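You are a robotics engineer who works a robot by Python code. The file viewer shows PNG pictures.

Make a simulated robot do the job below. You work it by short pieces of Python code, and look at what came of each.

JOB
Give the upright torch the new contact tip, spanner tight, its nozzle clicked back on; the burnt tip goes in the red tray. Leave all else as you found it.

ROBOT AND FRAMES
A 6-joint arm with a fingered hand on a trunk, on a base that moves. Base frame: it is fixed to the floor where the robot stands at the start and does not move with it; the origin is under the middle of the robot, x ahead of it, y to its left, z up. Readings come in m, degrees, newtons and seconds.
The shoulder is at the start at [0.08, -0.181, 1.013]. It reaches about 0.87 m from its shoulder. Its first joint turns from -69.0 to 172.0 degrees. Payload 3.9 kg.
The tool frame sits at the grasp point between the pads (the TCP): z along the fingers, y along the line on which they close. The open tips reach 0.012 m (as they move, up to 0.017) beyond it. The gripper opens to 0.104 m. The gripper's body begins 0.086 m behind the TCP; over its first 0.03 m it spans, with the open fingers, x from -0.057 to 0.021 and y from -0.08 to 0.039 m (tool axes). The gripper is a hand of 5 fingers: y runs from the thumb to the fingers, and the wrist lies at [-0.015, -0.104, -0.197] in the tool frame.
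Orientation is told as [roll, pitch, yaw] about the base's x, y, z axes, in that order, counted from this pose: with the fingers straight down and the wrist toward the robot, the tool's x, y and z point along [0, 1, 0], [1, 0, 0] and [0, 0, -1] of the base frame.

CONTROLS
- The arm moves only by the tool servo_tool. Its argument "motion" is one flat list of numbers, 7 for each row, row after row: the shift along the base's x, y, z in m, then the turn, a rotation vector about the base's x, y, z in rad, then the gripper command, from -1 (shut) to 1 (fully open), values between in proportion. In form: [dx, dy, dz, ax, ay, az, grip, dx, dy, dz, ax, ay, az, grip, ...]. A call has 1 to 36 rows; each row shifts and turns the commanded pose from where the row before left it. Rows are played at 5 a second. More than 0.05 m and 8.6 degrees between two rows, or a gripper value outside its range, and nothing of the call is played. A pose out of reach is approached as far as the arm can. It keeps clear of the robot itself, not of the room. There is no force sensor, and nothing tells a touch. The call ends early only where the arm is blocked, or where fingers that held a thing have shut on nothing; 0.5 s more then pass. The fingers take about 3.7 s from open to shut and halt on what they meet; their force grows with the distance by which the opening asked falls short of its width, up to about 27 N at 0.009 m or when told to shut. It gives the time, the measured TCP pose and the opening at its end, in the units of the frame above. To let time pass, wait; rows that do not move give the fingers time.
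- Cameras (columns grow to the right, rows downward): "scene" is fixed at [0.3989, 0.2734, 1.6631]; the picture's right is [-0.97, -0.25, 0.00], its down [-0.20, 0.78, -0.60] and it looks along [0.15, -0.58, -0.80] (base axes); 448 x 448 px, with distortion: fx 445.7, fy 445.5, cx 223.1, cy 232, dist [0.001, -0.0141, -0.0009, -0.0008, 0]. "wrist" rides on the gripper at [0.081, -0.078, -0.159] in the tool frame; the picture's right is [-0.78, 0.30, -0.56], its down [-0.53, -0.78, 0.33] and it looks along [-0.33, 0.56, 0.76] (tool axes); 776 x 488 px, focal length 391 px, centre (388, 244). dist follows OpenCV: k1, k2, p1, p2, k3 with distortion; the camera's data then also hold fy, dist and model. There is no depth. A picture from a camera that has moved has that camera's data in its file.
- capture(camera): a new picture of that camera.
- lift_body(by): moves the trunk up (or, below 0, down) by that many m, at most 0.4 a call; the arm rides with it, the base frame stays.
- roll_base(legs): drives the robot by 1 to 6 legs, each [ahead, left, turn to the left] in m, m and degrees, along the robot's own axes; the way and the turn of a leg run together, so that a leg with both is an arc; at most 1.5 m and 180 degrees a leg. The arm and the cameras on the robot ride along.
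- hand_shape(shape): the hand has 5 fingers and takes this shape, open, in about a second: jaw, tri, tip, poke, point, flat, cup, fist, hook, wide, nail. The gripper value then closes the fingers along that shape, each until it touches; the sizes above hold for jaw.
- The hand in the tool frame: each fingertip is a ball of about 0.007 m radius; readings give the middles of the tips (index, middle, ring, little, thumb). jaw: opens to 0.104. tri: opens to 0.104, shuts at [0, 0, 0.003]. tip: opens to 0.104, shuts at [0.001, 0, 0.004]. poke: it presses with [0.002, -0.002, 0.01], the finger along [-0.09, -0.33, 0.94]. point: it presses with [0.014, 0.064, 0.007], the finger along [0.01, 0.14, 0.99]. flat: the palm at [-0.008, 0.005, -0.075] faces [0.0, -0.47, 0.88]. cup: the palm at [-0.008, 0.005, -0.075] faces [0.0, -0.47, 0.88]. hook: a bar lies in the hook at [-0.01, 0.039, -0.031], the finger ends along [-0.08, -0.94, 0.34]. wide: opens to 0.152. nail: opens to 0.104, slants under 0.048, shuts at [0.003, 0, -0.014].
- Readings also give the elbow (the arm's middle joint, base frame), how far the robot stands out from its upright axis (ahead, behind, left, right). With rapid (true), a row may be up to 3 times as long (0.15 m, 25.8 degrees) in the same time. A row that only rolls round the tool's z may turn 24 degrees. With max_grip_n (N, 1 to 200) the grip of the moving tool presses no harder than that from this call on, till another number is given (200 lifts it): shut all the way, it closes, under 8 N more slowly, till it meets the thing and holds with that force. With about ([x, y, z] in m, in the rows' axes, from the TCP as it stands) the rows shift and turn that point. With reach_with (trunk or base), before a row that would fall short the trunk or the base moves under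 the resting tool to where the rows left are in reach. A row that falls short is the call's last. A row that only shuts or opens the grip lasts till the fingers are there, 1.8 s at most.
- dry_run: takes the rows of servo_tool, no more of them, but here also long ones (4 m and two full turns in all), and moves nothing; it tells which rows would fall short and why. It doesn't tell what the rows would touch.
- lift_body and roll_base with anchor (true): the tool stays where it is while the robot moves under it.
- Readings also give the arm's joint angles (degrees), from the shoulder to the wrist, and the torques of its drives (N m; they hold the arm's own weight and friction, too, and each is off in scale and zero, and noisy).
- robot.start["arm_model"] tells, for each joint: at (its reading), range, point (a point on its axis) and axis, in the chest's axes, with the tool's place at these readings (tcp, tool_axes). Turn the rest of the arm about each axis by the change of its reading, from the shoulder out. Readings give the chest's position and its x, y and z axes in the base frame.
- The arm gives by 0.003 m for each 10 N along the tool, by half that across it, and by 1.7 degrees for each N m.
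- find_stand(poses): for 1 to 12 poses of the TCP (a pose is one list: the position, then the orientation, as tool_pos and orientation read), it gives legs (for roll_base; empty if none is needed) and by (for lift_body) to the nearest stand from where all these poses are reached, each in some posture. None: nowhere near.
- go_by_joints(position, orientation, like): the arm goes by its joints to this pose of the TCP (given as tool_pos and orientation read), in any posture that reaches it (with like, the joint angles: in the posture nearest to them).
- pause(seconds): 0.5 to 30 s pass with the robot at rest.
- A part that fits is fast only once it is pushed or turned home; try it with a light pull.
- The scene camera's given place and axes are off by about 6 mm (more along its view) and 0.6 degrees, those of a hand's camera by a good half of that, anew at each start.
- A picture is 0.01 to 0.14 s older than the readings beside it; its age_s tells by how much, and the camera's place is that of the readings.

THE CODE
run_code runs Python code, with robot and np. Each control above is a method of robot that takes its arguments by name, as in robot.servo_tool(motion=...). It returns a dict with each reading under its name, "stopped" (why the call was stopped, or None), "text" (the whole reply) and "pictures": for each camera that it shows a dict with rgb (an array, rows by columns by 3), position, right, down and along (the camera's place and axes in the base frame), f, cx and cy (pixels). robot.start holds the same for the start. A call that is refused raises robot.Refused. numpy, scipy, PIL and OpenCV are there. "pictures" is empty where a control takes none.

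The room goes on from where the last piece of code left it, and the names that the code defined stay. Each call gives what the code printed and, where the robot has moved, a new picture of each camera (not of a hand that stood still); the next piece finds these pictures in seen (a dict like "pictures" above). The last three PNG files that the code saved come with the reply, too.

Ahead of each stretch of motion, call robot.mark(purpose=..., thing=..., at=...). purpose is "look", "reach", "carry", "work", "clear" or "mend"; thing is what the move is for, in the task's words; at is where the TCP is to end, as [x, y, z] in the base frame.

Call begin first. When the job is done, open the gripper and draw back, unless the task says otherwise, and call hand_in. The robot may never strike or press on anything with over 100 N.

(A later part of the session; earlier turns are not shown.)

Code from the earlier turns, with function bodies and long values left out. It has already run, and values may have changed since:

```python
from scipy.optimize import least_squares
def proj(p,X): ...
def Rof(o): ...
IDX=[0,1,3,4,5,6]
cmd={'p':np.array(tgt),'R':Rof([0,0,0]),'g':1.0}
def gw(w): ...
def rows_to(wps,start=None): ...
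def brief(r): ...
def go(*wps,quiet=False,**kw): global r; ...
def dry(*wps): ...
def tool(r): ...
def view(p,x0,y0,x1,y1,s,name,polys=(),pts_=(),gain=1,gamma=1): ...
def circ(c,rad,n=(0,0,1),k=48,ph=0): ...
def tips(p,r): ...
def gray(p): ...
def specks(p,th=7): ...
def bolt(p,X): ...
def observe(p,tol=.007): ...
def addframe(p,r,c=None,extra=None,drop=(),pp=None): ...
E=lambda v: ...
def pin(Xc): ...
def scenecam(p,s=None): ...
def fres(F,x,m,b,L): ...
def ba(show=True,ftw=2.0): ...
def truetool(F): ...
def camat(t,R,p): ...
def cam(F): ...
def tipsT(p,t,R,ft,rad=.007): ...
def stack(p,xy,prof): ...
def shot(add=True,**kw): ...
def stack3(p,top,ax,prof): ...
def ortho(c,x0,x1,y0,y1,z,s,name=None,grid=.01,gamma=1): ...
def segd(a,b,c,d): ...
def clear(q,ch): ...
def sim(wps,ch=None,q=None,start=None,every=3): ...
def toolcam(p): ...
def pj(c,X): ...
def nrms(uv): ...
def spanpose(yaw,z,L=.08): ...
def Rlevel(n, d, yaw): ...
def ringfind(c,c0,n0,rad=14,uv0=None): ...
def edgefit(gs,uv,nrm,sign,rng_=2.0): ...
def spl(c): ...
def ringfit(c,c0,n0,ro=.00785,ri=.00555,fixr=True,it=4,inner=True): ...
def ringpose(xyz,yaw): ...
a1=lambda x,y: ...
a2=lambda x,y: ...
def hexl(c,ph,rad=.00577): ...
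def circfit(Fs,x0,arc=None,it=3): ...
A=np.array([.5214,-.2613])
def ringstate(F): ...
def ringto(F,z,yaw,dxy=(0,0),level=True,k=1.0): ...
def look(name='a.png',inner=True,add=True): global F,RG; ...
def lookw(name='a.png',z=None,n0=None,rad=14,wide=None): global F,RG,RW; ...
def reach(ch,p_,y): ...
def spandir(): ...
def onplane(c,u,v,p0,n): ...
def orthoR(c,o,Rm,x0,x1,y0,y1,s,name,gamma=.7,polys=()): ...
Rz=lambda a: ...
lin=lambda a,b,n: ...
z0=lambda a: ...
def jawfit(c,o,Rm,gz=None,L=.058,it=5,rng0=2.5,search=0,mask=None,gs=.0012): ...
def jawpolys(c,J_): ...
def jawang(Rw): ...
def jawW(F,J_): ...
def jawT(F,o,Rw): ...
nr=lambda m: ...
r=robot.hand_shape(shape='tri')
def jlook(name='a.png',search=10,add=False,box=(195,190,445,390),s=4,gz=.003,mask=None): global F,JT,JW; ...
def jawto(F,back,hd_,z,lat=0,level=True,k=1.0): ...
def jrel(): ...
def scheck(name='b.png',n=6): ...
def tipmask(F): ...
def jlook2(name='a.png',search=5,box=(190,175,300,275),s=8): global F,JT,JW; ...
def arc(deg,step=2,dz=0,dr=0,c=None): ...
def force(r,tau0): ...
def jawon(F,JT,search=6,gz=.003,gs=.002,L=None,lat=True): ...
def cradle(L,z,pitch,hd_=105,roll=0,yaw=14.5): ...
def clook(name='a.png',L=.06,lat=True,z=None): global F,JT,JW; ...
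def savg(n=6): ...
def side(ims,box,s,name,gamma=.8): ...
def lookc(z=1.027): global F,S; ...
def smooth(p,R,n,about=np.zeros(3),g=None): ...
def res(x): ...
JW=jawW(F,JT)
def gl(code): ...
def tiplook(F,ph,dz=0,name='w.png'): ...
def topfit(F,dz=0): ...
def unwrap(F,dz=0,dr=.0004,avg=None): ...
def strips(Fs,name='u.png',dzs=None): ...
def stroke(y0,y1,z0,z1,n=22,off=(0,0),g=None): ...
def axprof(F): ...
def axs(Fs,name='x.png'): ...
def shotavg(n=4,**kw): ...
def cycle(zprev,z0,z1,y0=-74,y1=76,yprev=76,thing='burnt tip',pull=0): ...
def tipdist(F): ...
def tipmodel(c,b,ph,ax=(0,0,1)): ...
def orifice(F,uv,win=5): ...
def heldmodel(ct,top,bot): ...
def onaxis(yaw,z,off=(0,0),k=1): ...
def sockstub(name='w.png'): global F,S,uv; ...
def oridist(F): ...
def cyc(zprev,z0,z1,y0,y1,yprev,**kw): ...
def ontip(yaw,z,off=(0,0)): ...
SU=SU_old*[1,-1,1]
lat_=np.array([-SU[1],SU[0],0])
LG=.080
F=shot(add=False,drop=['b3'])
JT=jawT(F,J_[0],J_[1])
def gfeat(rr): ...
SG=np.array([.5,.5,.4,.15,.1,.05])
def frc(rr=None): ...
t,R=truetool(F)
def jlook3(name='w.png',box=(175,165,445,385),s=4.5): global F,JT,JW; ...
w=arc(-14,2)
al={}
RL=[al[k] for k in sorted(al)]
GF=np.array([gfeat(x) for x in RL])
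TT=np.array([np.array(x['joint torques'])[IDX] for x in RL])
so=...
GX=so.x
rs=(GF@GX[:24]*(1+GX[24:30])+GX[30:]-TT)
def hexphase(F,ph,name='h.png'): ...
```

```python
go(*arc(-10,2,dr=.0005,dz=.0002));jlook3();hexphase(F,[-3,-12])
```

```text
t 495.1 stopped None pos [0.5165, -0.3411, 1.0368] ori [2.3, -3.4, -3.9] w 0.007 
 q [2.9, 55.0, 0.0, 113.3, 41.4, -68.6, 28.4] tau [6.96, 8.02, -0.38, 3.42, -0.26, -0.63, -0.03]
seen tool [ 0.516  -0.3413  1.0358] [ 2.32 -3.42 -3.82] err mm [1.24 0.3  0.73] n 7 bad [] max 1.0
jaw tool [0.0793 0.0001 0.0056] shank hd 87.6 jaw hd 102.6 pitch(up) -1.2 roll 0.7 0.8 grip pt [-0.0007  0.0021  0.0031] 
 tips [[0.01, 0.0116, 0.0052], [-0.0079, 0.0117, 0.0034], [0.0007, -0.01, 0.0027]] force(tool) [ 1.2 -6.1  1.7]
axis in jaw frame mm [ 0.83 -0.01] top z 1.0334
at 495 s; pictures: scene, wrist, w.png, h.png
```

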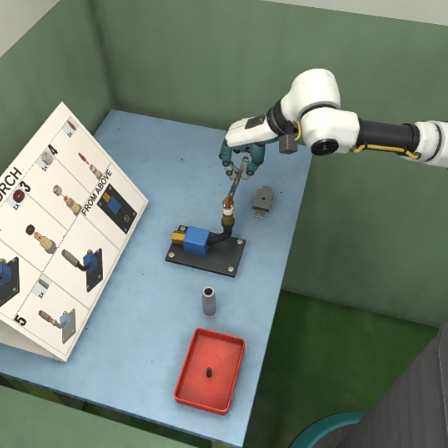

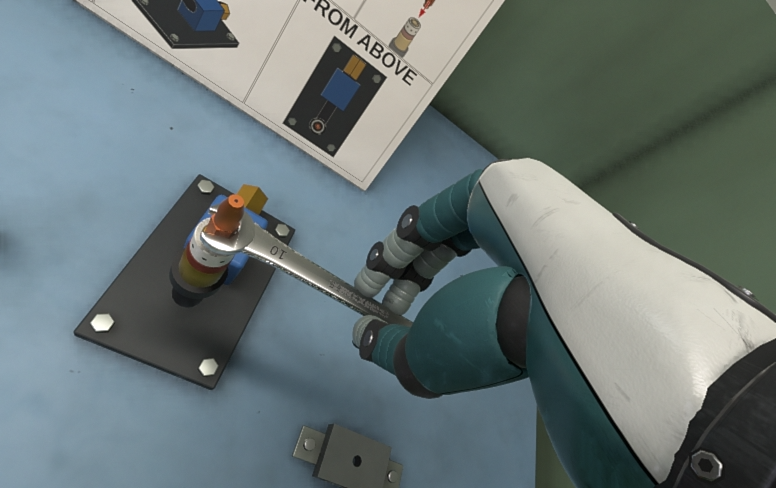

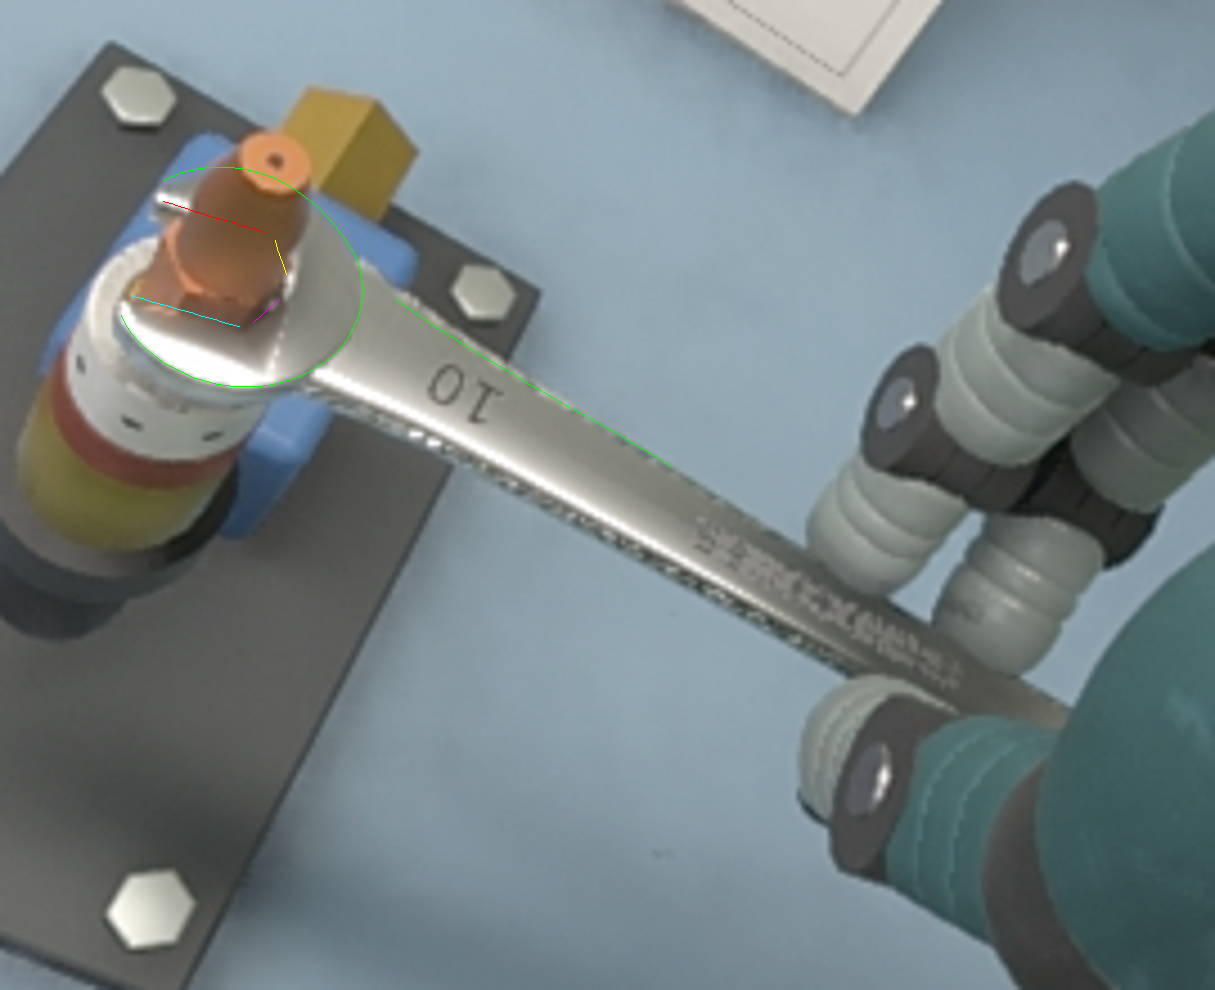

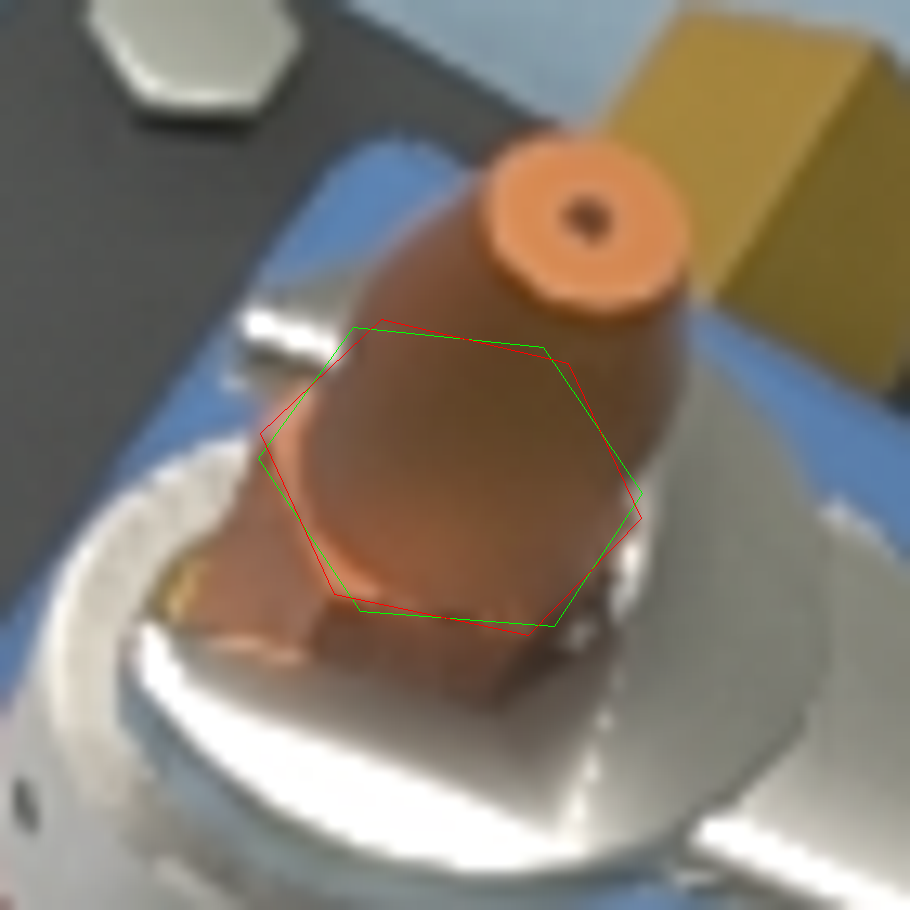

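```python
go(*arc(-8,2,dr=.0002,dz=.0003));jlook3();hexphase(F,[-12,-20])
```

```text
t 496.4 stopped None pos [0.5071, -0.3393, 1.0367] ori [2.5, -3.7, -11.8] w 0.0083 
 q [0.6, 54.2, 0.0, 116.8, 34.2, -71.6, 38.9] tau [2.86, 8.02, -0.55, 3.16, 0.25, -1.68, -0.14]
seen tool [ 0.508  -0.3398  1.0366] [  2.52  -3.77 -11.83] err mm [4.44 0.32 1.27] n 1 bad [] max 1.2
jaw tool [ 0.0786 -0.003   0.0051] shank hd 84.7 jaw hd 99.6 pitch(up) -1.7 roll 8.2 1.12 grip pt [-0.0008  0.0063  0.0021] 
 tips [[0.0093, 0.0172, 0.0061], [-0.0081, 0.0189, 0.0067], [0.0004, -0.0032, 0.0003]] force(tool) [ -0.4 -12.    3.3]
axis in jaw frame mm [0.91 0.02] top z 1.0348
at 499 s; pictures: scene, wrist, w.png, h.png
```

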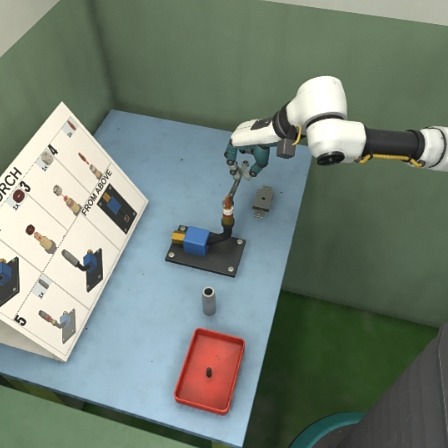

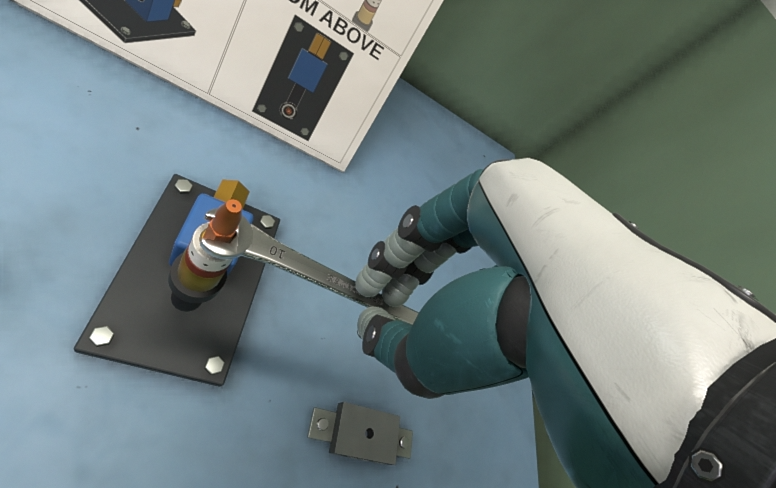

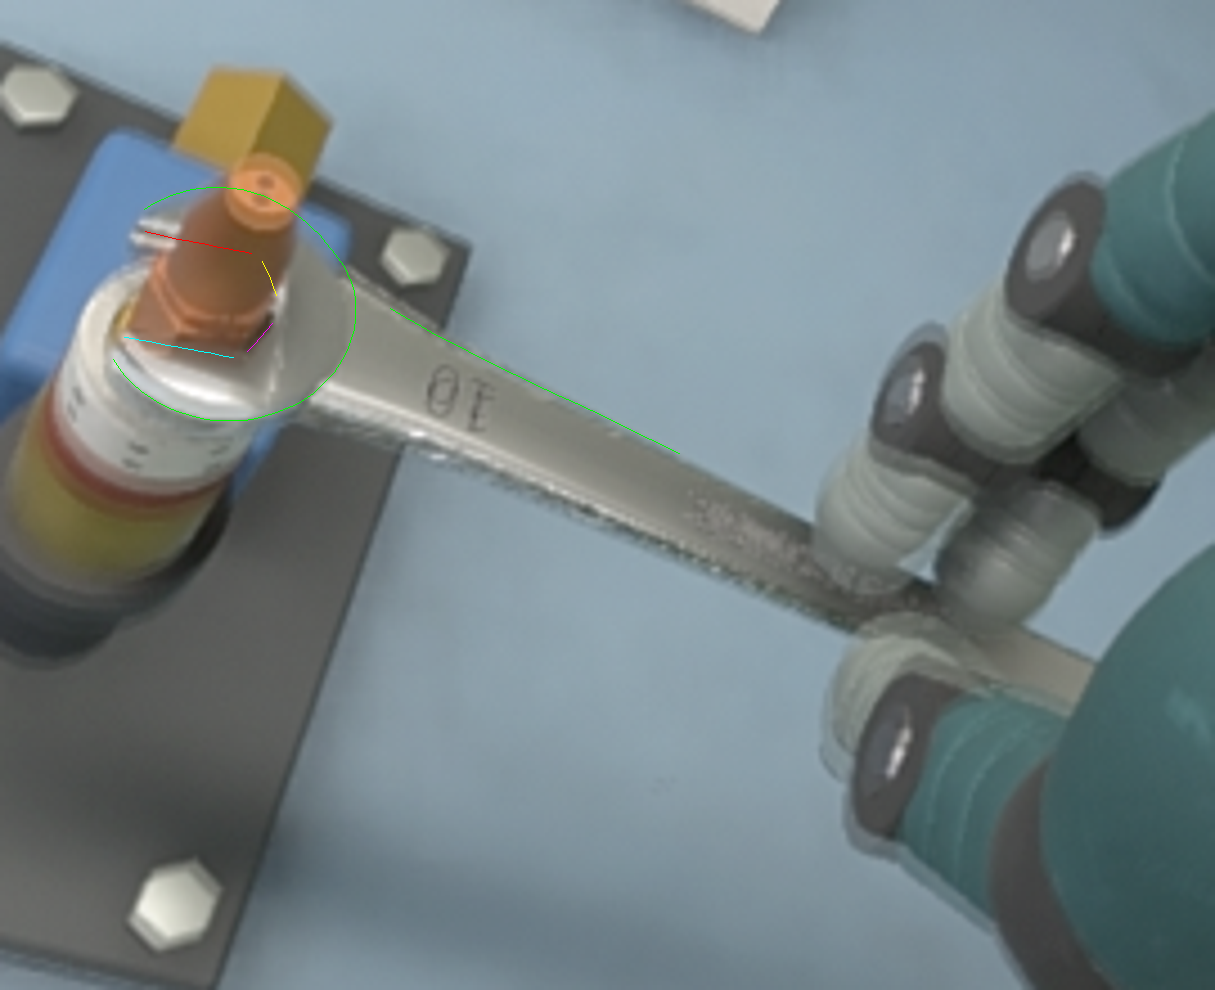

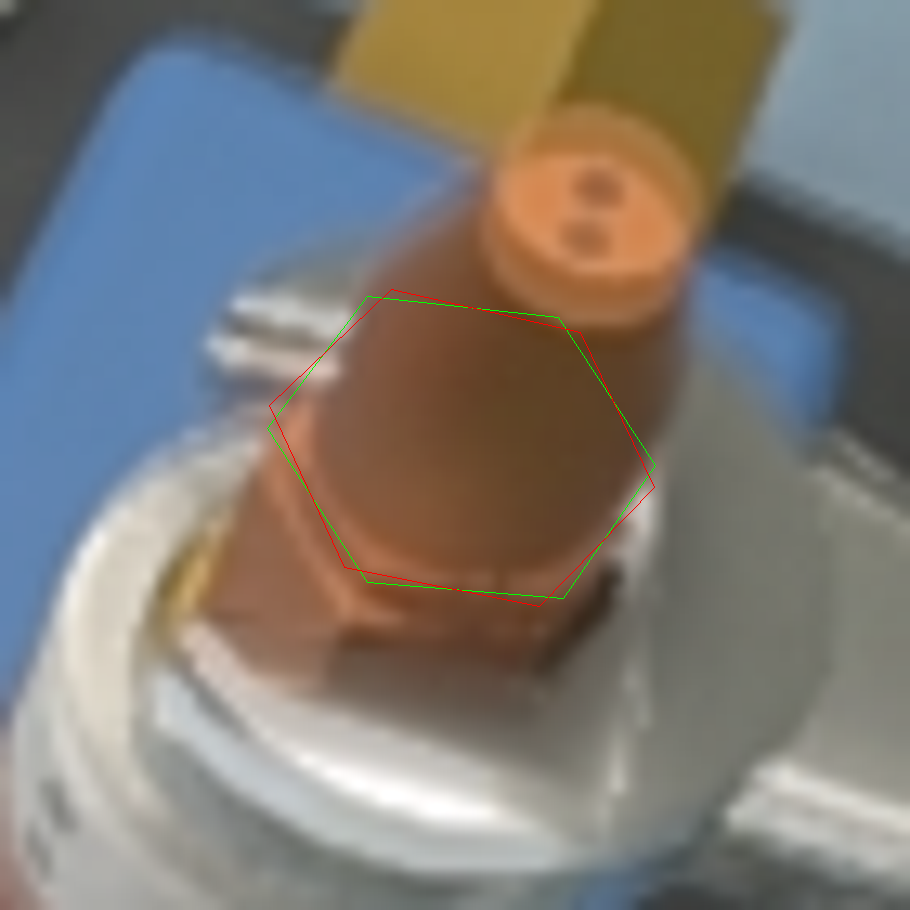

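```python
rr=robot.capture(camera='wrist');print({k:v for k,v in rr.items() if k not in ('pictures','text')});print(rr['text'])
view(rr['pictures']['wrist'],310,235,450,365,8,'w.png',gamma=.7)
view(rr['pictures']['wrist'],175,185,305,290,9,'a.png',gamma=.7)
S=savg(3);view(S,215,140,280,225,12,'s.png',gamma=.7)
```

```text
{'stopped': None, 'taken': ''}
taken
at 502 s; pictures: w.png, a.png, s.png
```

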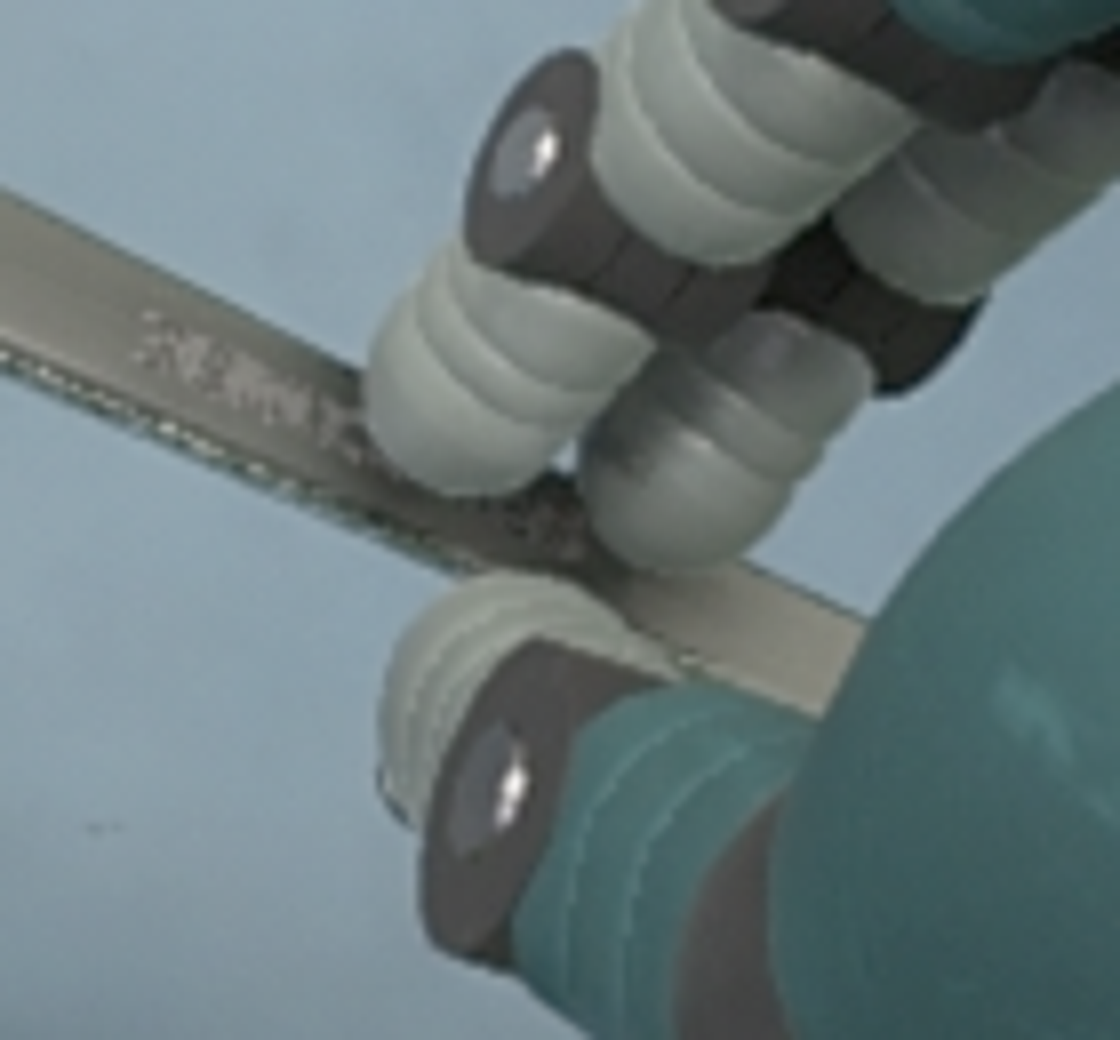

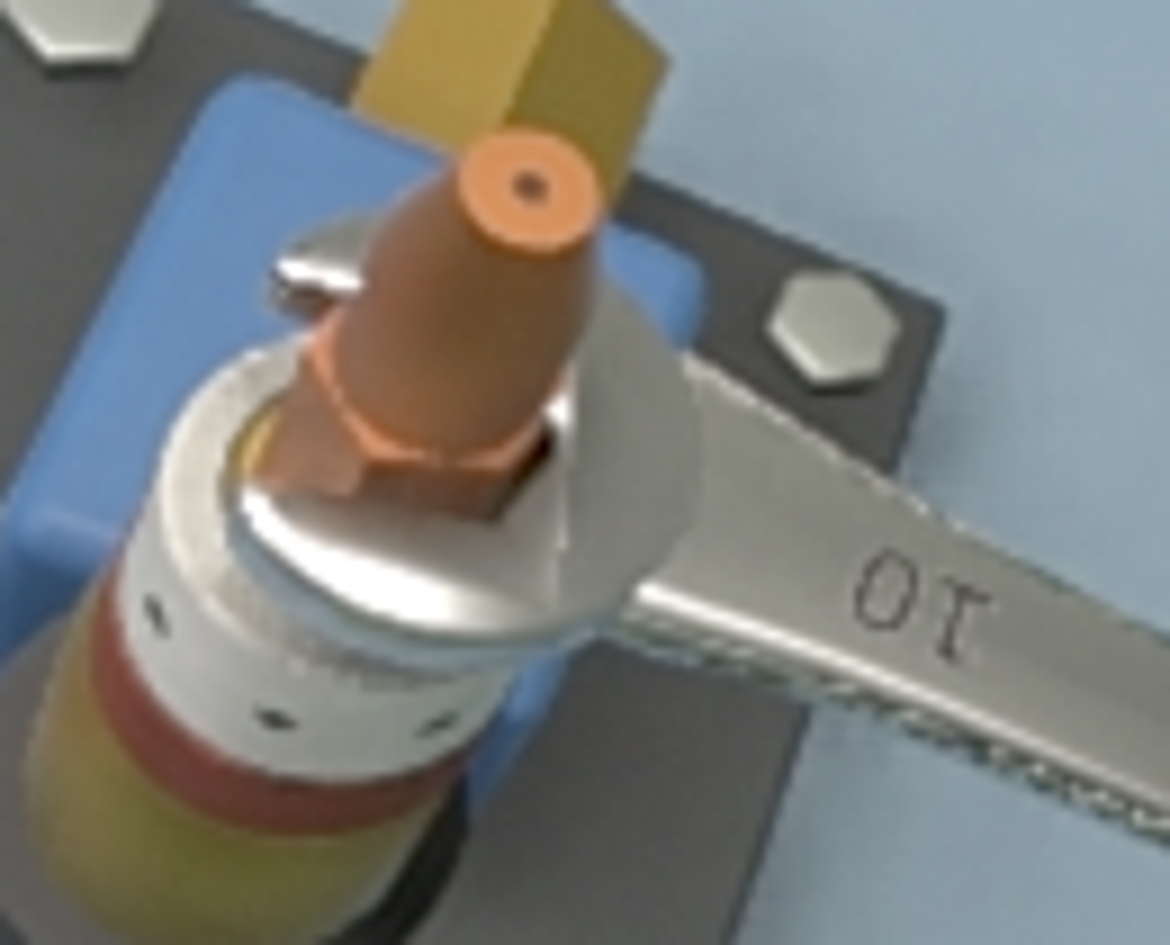

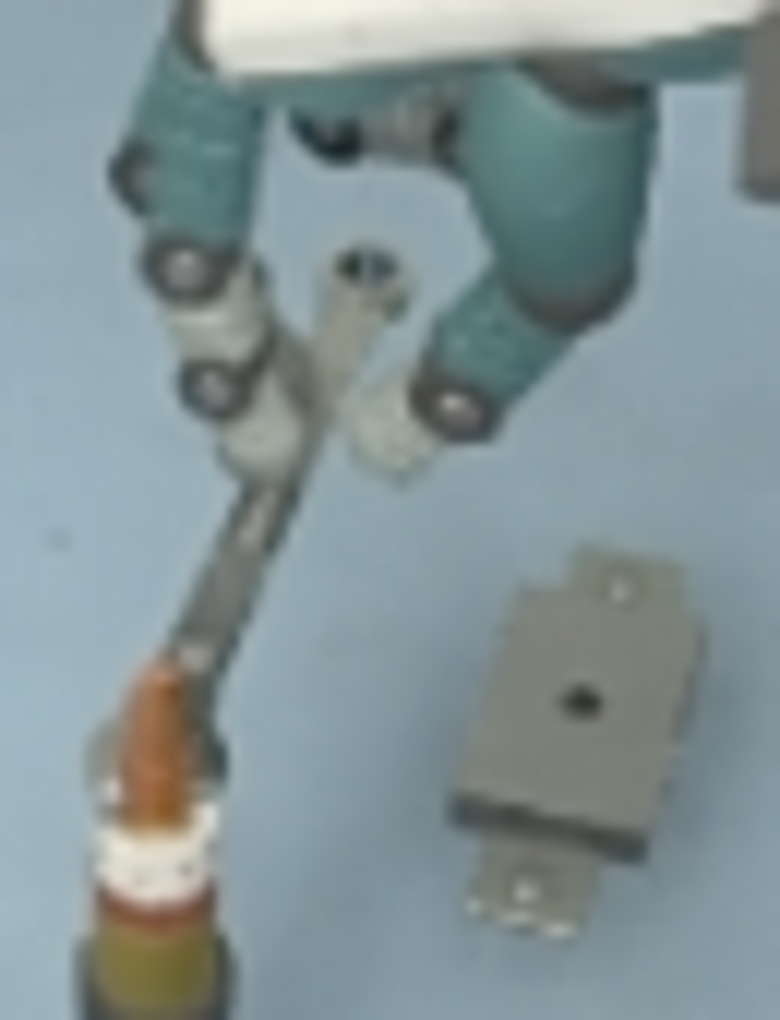

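```python
p_a=rr['pictures']['wrist']
r=robot.pause(seconds=.5);print(r['time'],r['tool_pos'],r['orientation'],r['width'],r['fingertips'],r['joint torques'],frc())
p_b=robot.capture(camera='wrist')['pictures']['wrist']
side([p_a,p_b],(320,250,430,350),6,'w.png')
```

```text
504.8 [0.5055, -0.3391, 1.0377] [2.7, -3.8, -12.0] 0.008 [[0.01, 0.014, 0.0048], [-0.0082, 0.0172, 0.0077], [-0.0255, -0.0047, -0.0621], [-0.0352, -0.0076, -0.0688], [0.0014, -0.006, 0.0014]] [4.3, 7.61, -0.01, 3.08, 0.04, -1.06, -0.15] [ 0.  -7.9  4. ]
at 505 s; pictures: scene, wrist, w.png
```

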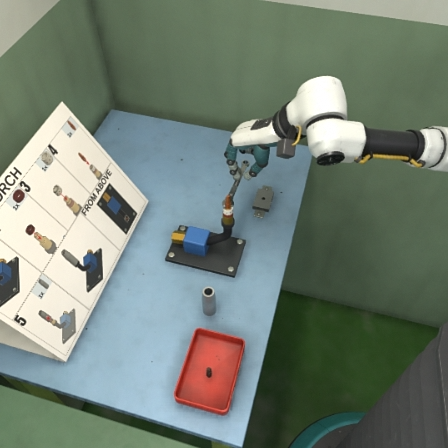

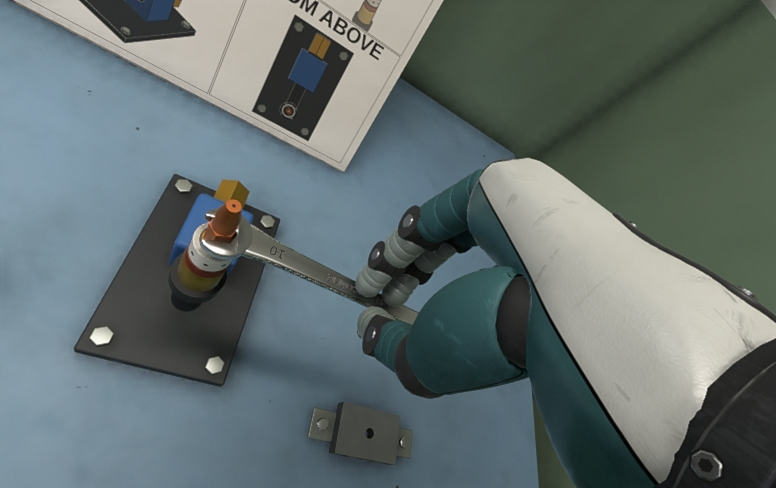

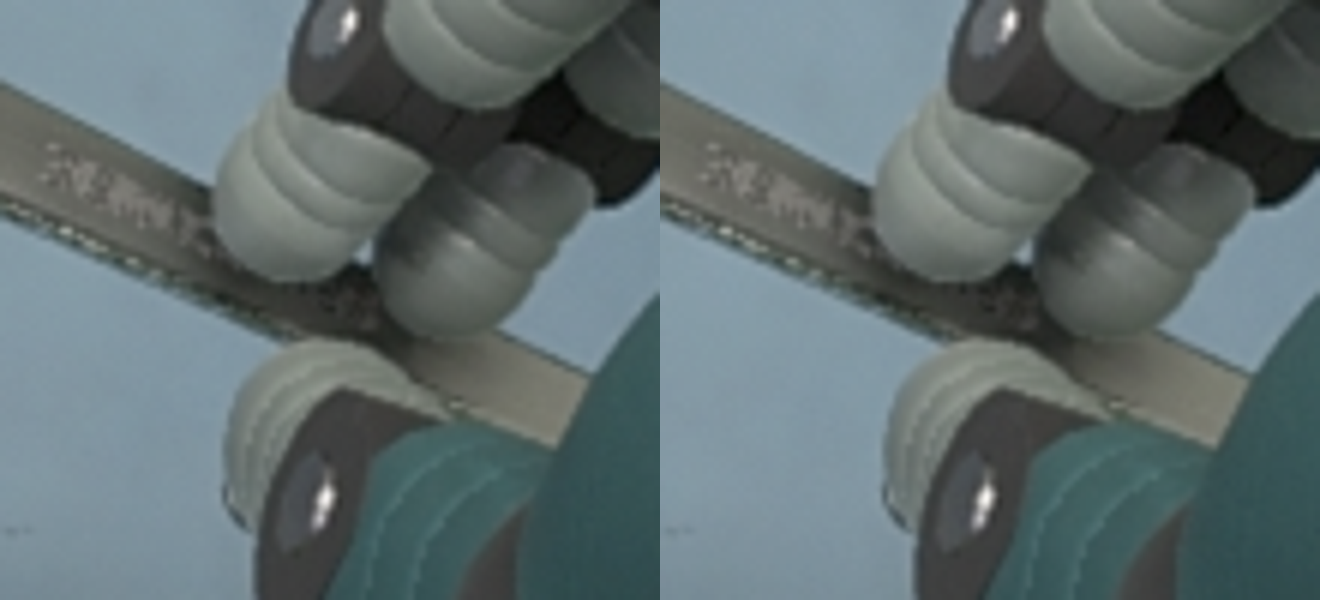

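```python
F=shotavg(4,add=False,drop=['b3']);F_s0=F;c=cam(F);ct=toolcam(F['p']);t,R=truetool(F)
S=savg(8);S_s0=S;sc=scenecam(S)
for gz in (.006,.010,.014):
    J_=jawon(F,JT,gz=gz,gs=.0005);Jw=jawW(F,J_);rw=Jw[0]+Jw[1]@(-.1215*SU+[0,0,.001])
    print(gz,jawang(Jw[1]),J_[2],Jw[0],'grip',J_[0]+J_[1]@(-LG*SU-[0,0,.0022]),'ring px',(proj(sc,rw)+.5-[215,140])*12)
    if gz==.010:JT1=J_;JW1=Jw
tips=[t+R@np.array(r['fingertips'][i]) for i in (0,1,4)]
view(ct,300,235,450,365,8,'w.png',[pj(c,circ(x,.007,c['position']-x)) for x in tips]+[pj(ct,np.array([JT1[0]+JT1[1]@(-L*SU+s*lat_*.0049-[0,0,.001]) for L in (.04,.11)])) for s in(1,-1)],gamma=.7)
view(S,225,150,260,195,22,'s.png',[proj(sc,circ(x,.007,sc['position']-x)) for x in tips]+[proj(sc,circ(JW1[0]+JW1[1]@(-.1215*SU+[0,0,.001]),.00785))]+[proj(sc,np.array([JW1[0]+JW1[1]@(-L*SU+s*lat_*.0049-[0,0,.001]) for L in (.03,.11)])) for s in(1,-1)],gamma=.7)
hexphase(F,[-12,-16])
```

```text
seen tool [ 0.5058 -0.3395  1.0376] [  2.69  -3.77 -12.  ] err mm [2.17 0.54 2.27] n 2 bad [] max 0.7
0.006 shank hd 85.4 jaw hd 98.3 pitch(up) -2.1 roll 31.2 1.32 [ 0.5204 -0.2622  1.0311] grip [-0.0008  0.0092  0.006 ] ring px [388.6873 232.8655]
0.01 shank hd 87.0 jaw hd 99.7 pitch(up) 0.8 roll 32.6 1.36 [ 0.5203 -0.2622  1.0313] grip [-0.0006  0.0112  0.01  ] ring px [368.2831 253.3829]
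0.014 shank hd 88.7 jaw hd 101.2 pitch(up) 3.6 roll 33.5 1.38 [ 0.5202 -0.2623  1.0314] grip [-0.0002  0.0132  0.014 ] ring px [347.6498 274.803 ]
at 513 s; pictures: w.png, s.png, h.png
```

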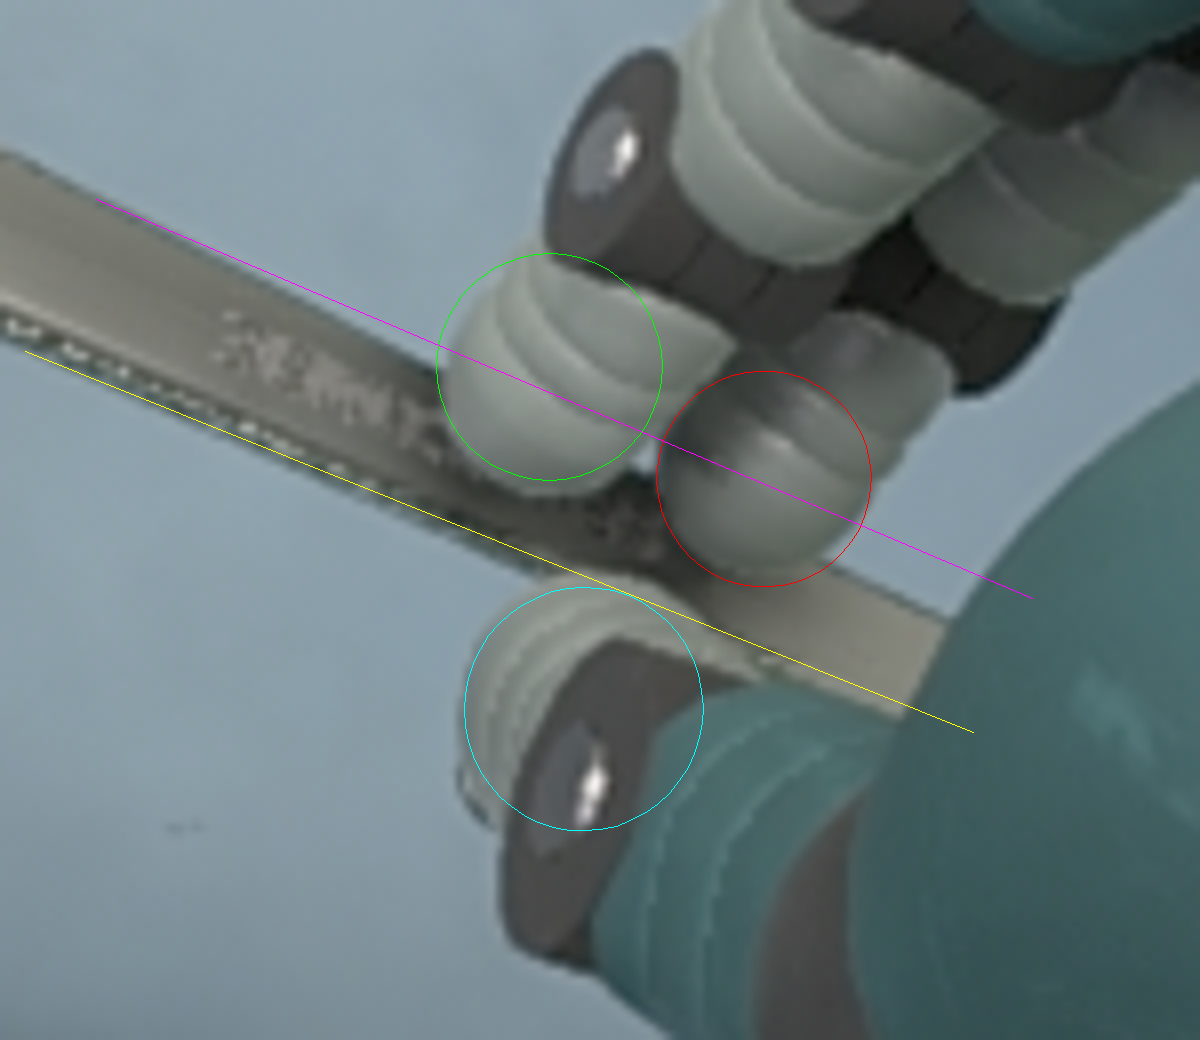

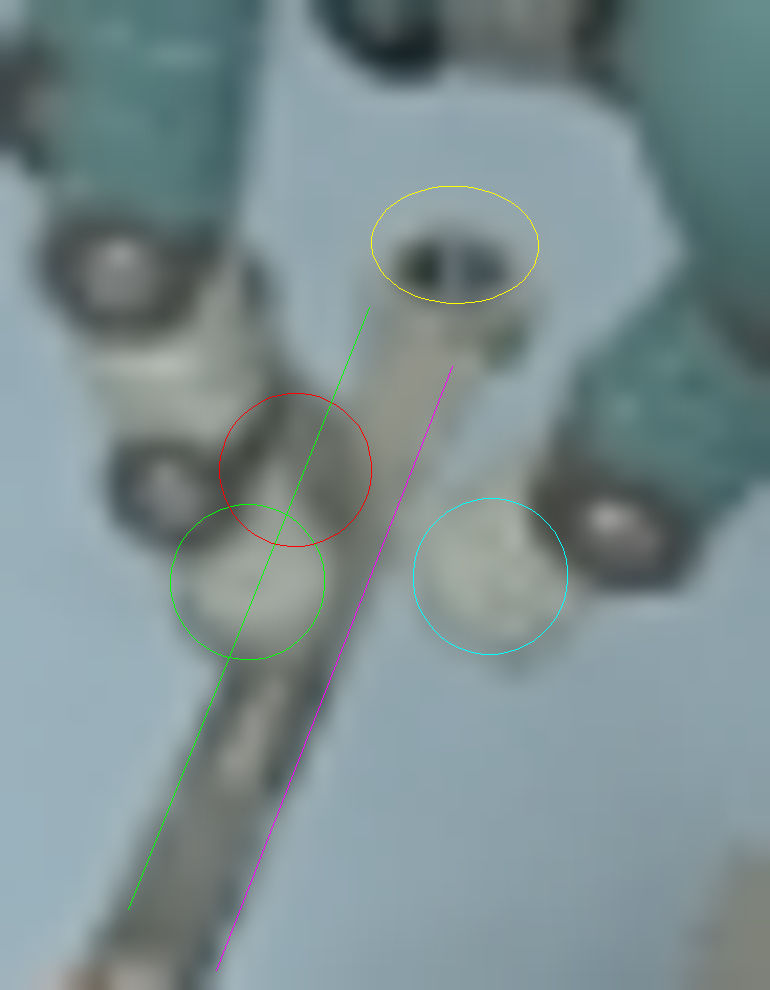

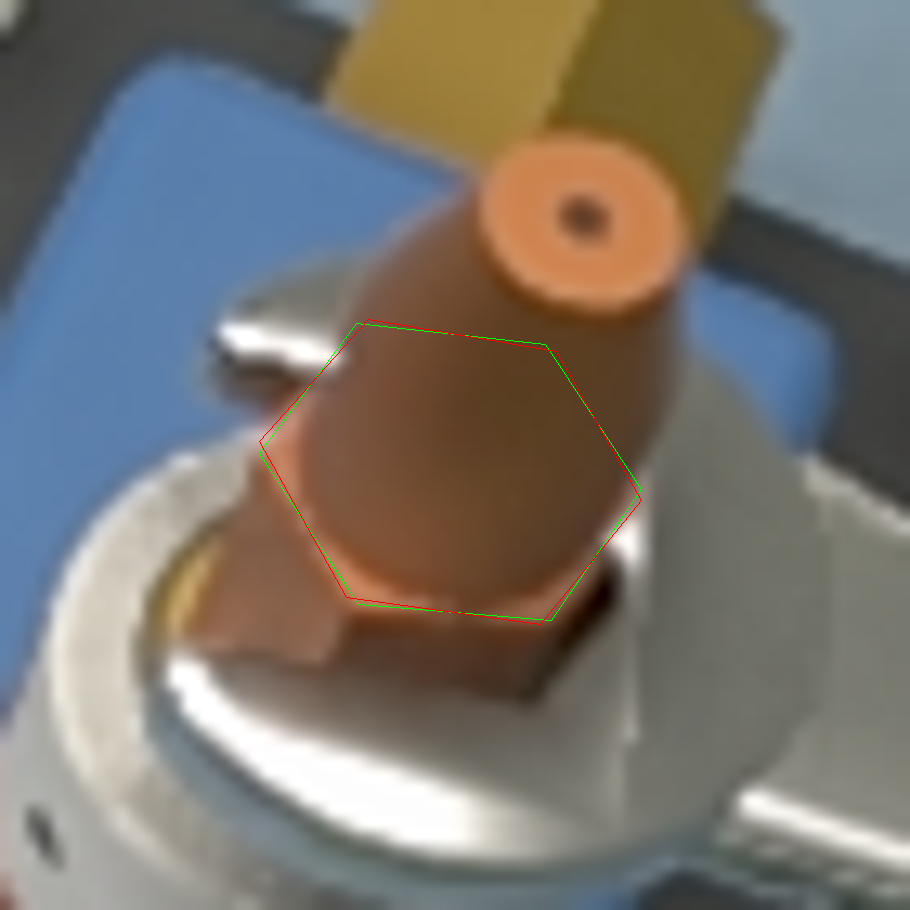

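```python
uS=np.array([np.cos(np.radians(87.5)),np.sin(np.radians(87.5)),.05]);uS/=np.linalg.norm(uS);vS=np.cross(uS,[0,0,1]);vS/=np.linalg.norm(vS);nS=np.cross(vS,uS)
Mc=t+R@[-.0082,.0174,.0072];Cc=Mc-.0063*nS
def about(C,rot,n,d0=np.zeros(3),d1=np.zeros(3),g=None):
    out=[]
    for i in range(1,n+1):
        s=i/n;Z=E(np.array(rot)*s);w=dict(p=C+Z@(cmd['p']-C)+d0+np.array(d1)*s,R=Z@cmd['R'],n=1)
        if g is not None:w.update(g=g,gnow=True)
        out.append(w)
    return out
def wlook():
    global F,S
    F=shot(add=False,drop=['b3']);c=cam(F);t,R=truetool(F);S=savg(3);sc=scenecam(S)
    fw=Rof(r['orientation'])@frc();print('tips',[r['fingertips'][i] for i in (0,1,4)],'force u,v,n',np.round([fw@uS,fw@vS,fw@nS],1))
    tips=[t+R@np.array(r['fingertips'][i]) for i in (0,1,4)];print('I,M,T rel',[np.round([(x-Cc)@k*1000 for k in (uS,vS,nS)],1) for x in tips])
    view(c,170,150,470,380,4,'w.png',gamma=.7)
    view(S,212,145,272,225,13,'s.png',gamma=.7)
robot.mark(purpose='mend',thing='spanner',at=[float(x) for x in cmd['p']])
go(*about(Cc,uS*np.radians(25),9,d0=-.0006*nS,d1=-.001*nS));wlook()
```

```text
t 515.7 stopped None pos [0.5121, -0.3406, 1.0434] ori [-1.6, 20.8, -11.2] w 0.0076 
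 q [30.0, 34.0, 0.0, 95.5, 29.3, -109.1, 14.4] tau [11.14, 6.64, -0.33, 3.49, -0.87, -1.36, -0.13]
seen tool [ 0.5124 -0.3403  1.0421] [ -1.6   20.85 -11.16] err mm [2.93 0.26 1.44] n 6 bad [] max 1.5
tips [[0.0087, 0.0072, 0.0034], [-0.0071, 0.0176, 0.0074], [0.0003, -0.0029, -0.0003]] force u,v,n [-0.8 -6.8 -2.1]
I,M,T rel [array([18.1, -2.9, 10.3]), array([0.8, 3. , 4.1]), array([ 11.5, -12.1,  17.9])]
at 518 s; pictures: scene, wrist, w.png, s.png
```

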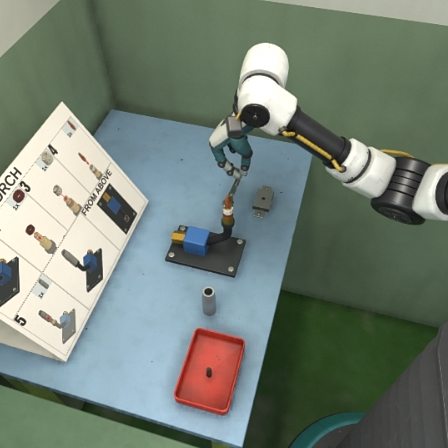

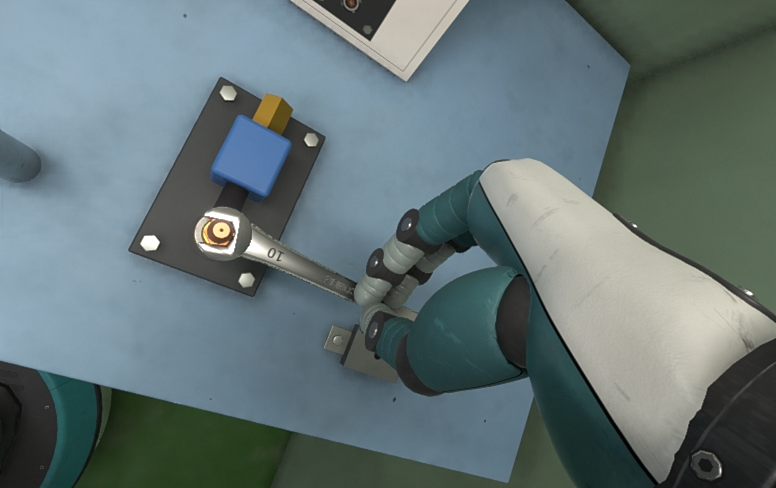

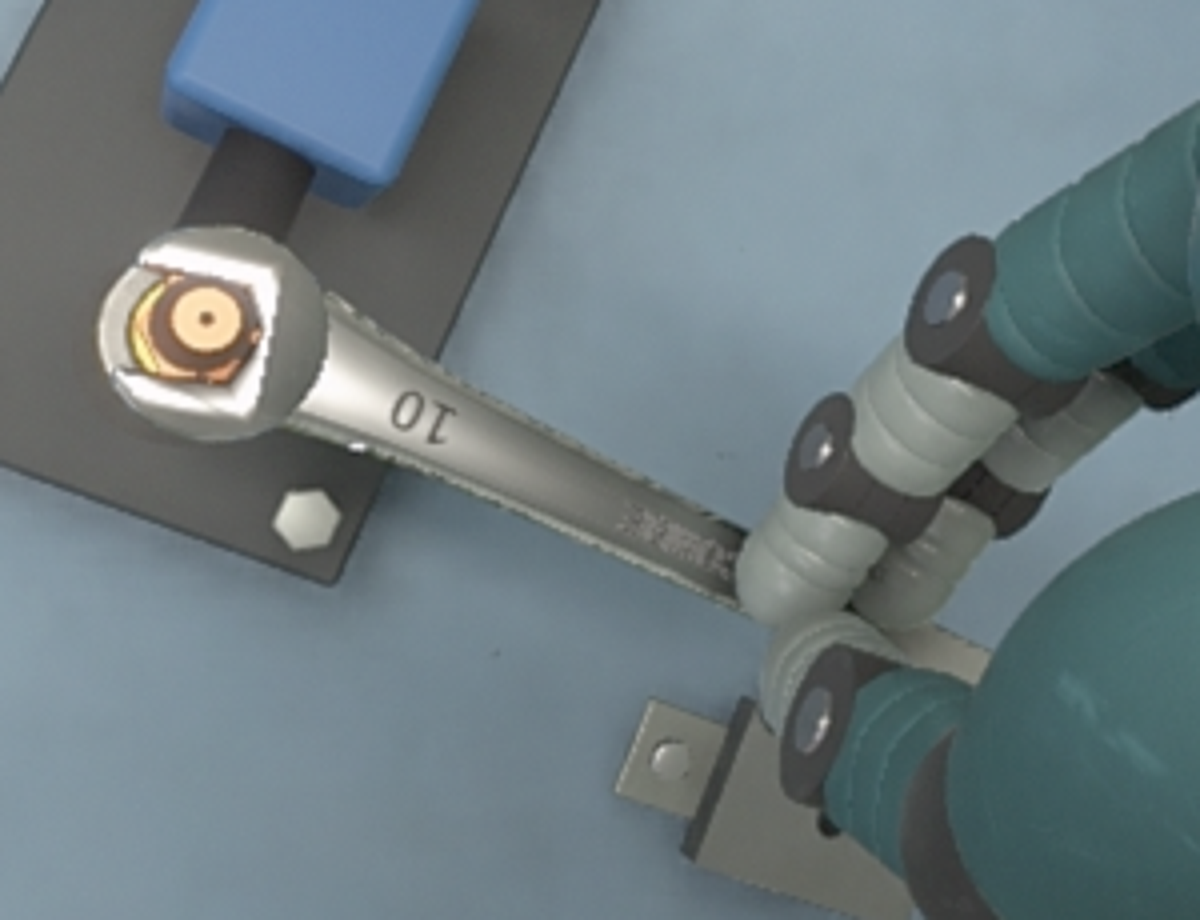

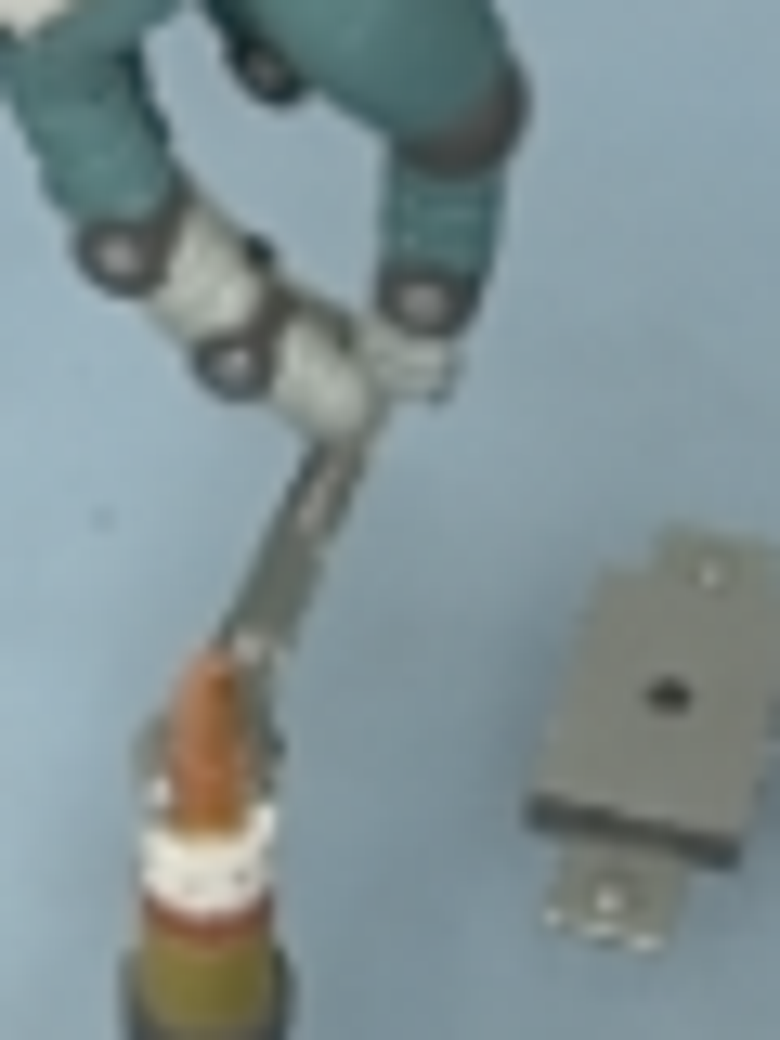

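```python
import inspect
wlook()
print(cmd)
print(Cc,uS,vS,nS)
```

```text
seen tool [ 0.5125 -0.3404  1.042 ] [ -1.61  20.85 -11.17] err mm [3.04 0.25 1.38] n 6 bad [] max 1.5
tips [[0.0087, 0.0072, 0.0034], [-0.0071, 0.0176, 0.0074], [0.0003, -0.0029, -0.0003]] force u,v,n [-0.8 -6.8 -2.1]
I,M,T rel [array([18.1, -2.8, 10.2]), array([0.7, 3.1, 4.1]), array([ 11.5, -12. ,  17.8])]
{'p': array([ 0.5095, -0.3406,  1.0406]), 'R': array([[ 0.1892,  0.91  , -0.3688],
       [ 0.9816, -0.1854,  0.046 ],
       [-0.0265, -0.3707, -0.9284]]), 'g': -1}
[ 0.5216 -0.3506  1.0249] [0.0436 0.9978 0.0499] [ 0.999  -0.0436  0.    ] [-0.0022 -0.0499  0.9988]
at 523 s; pictures: w.png, s.png
```

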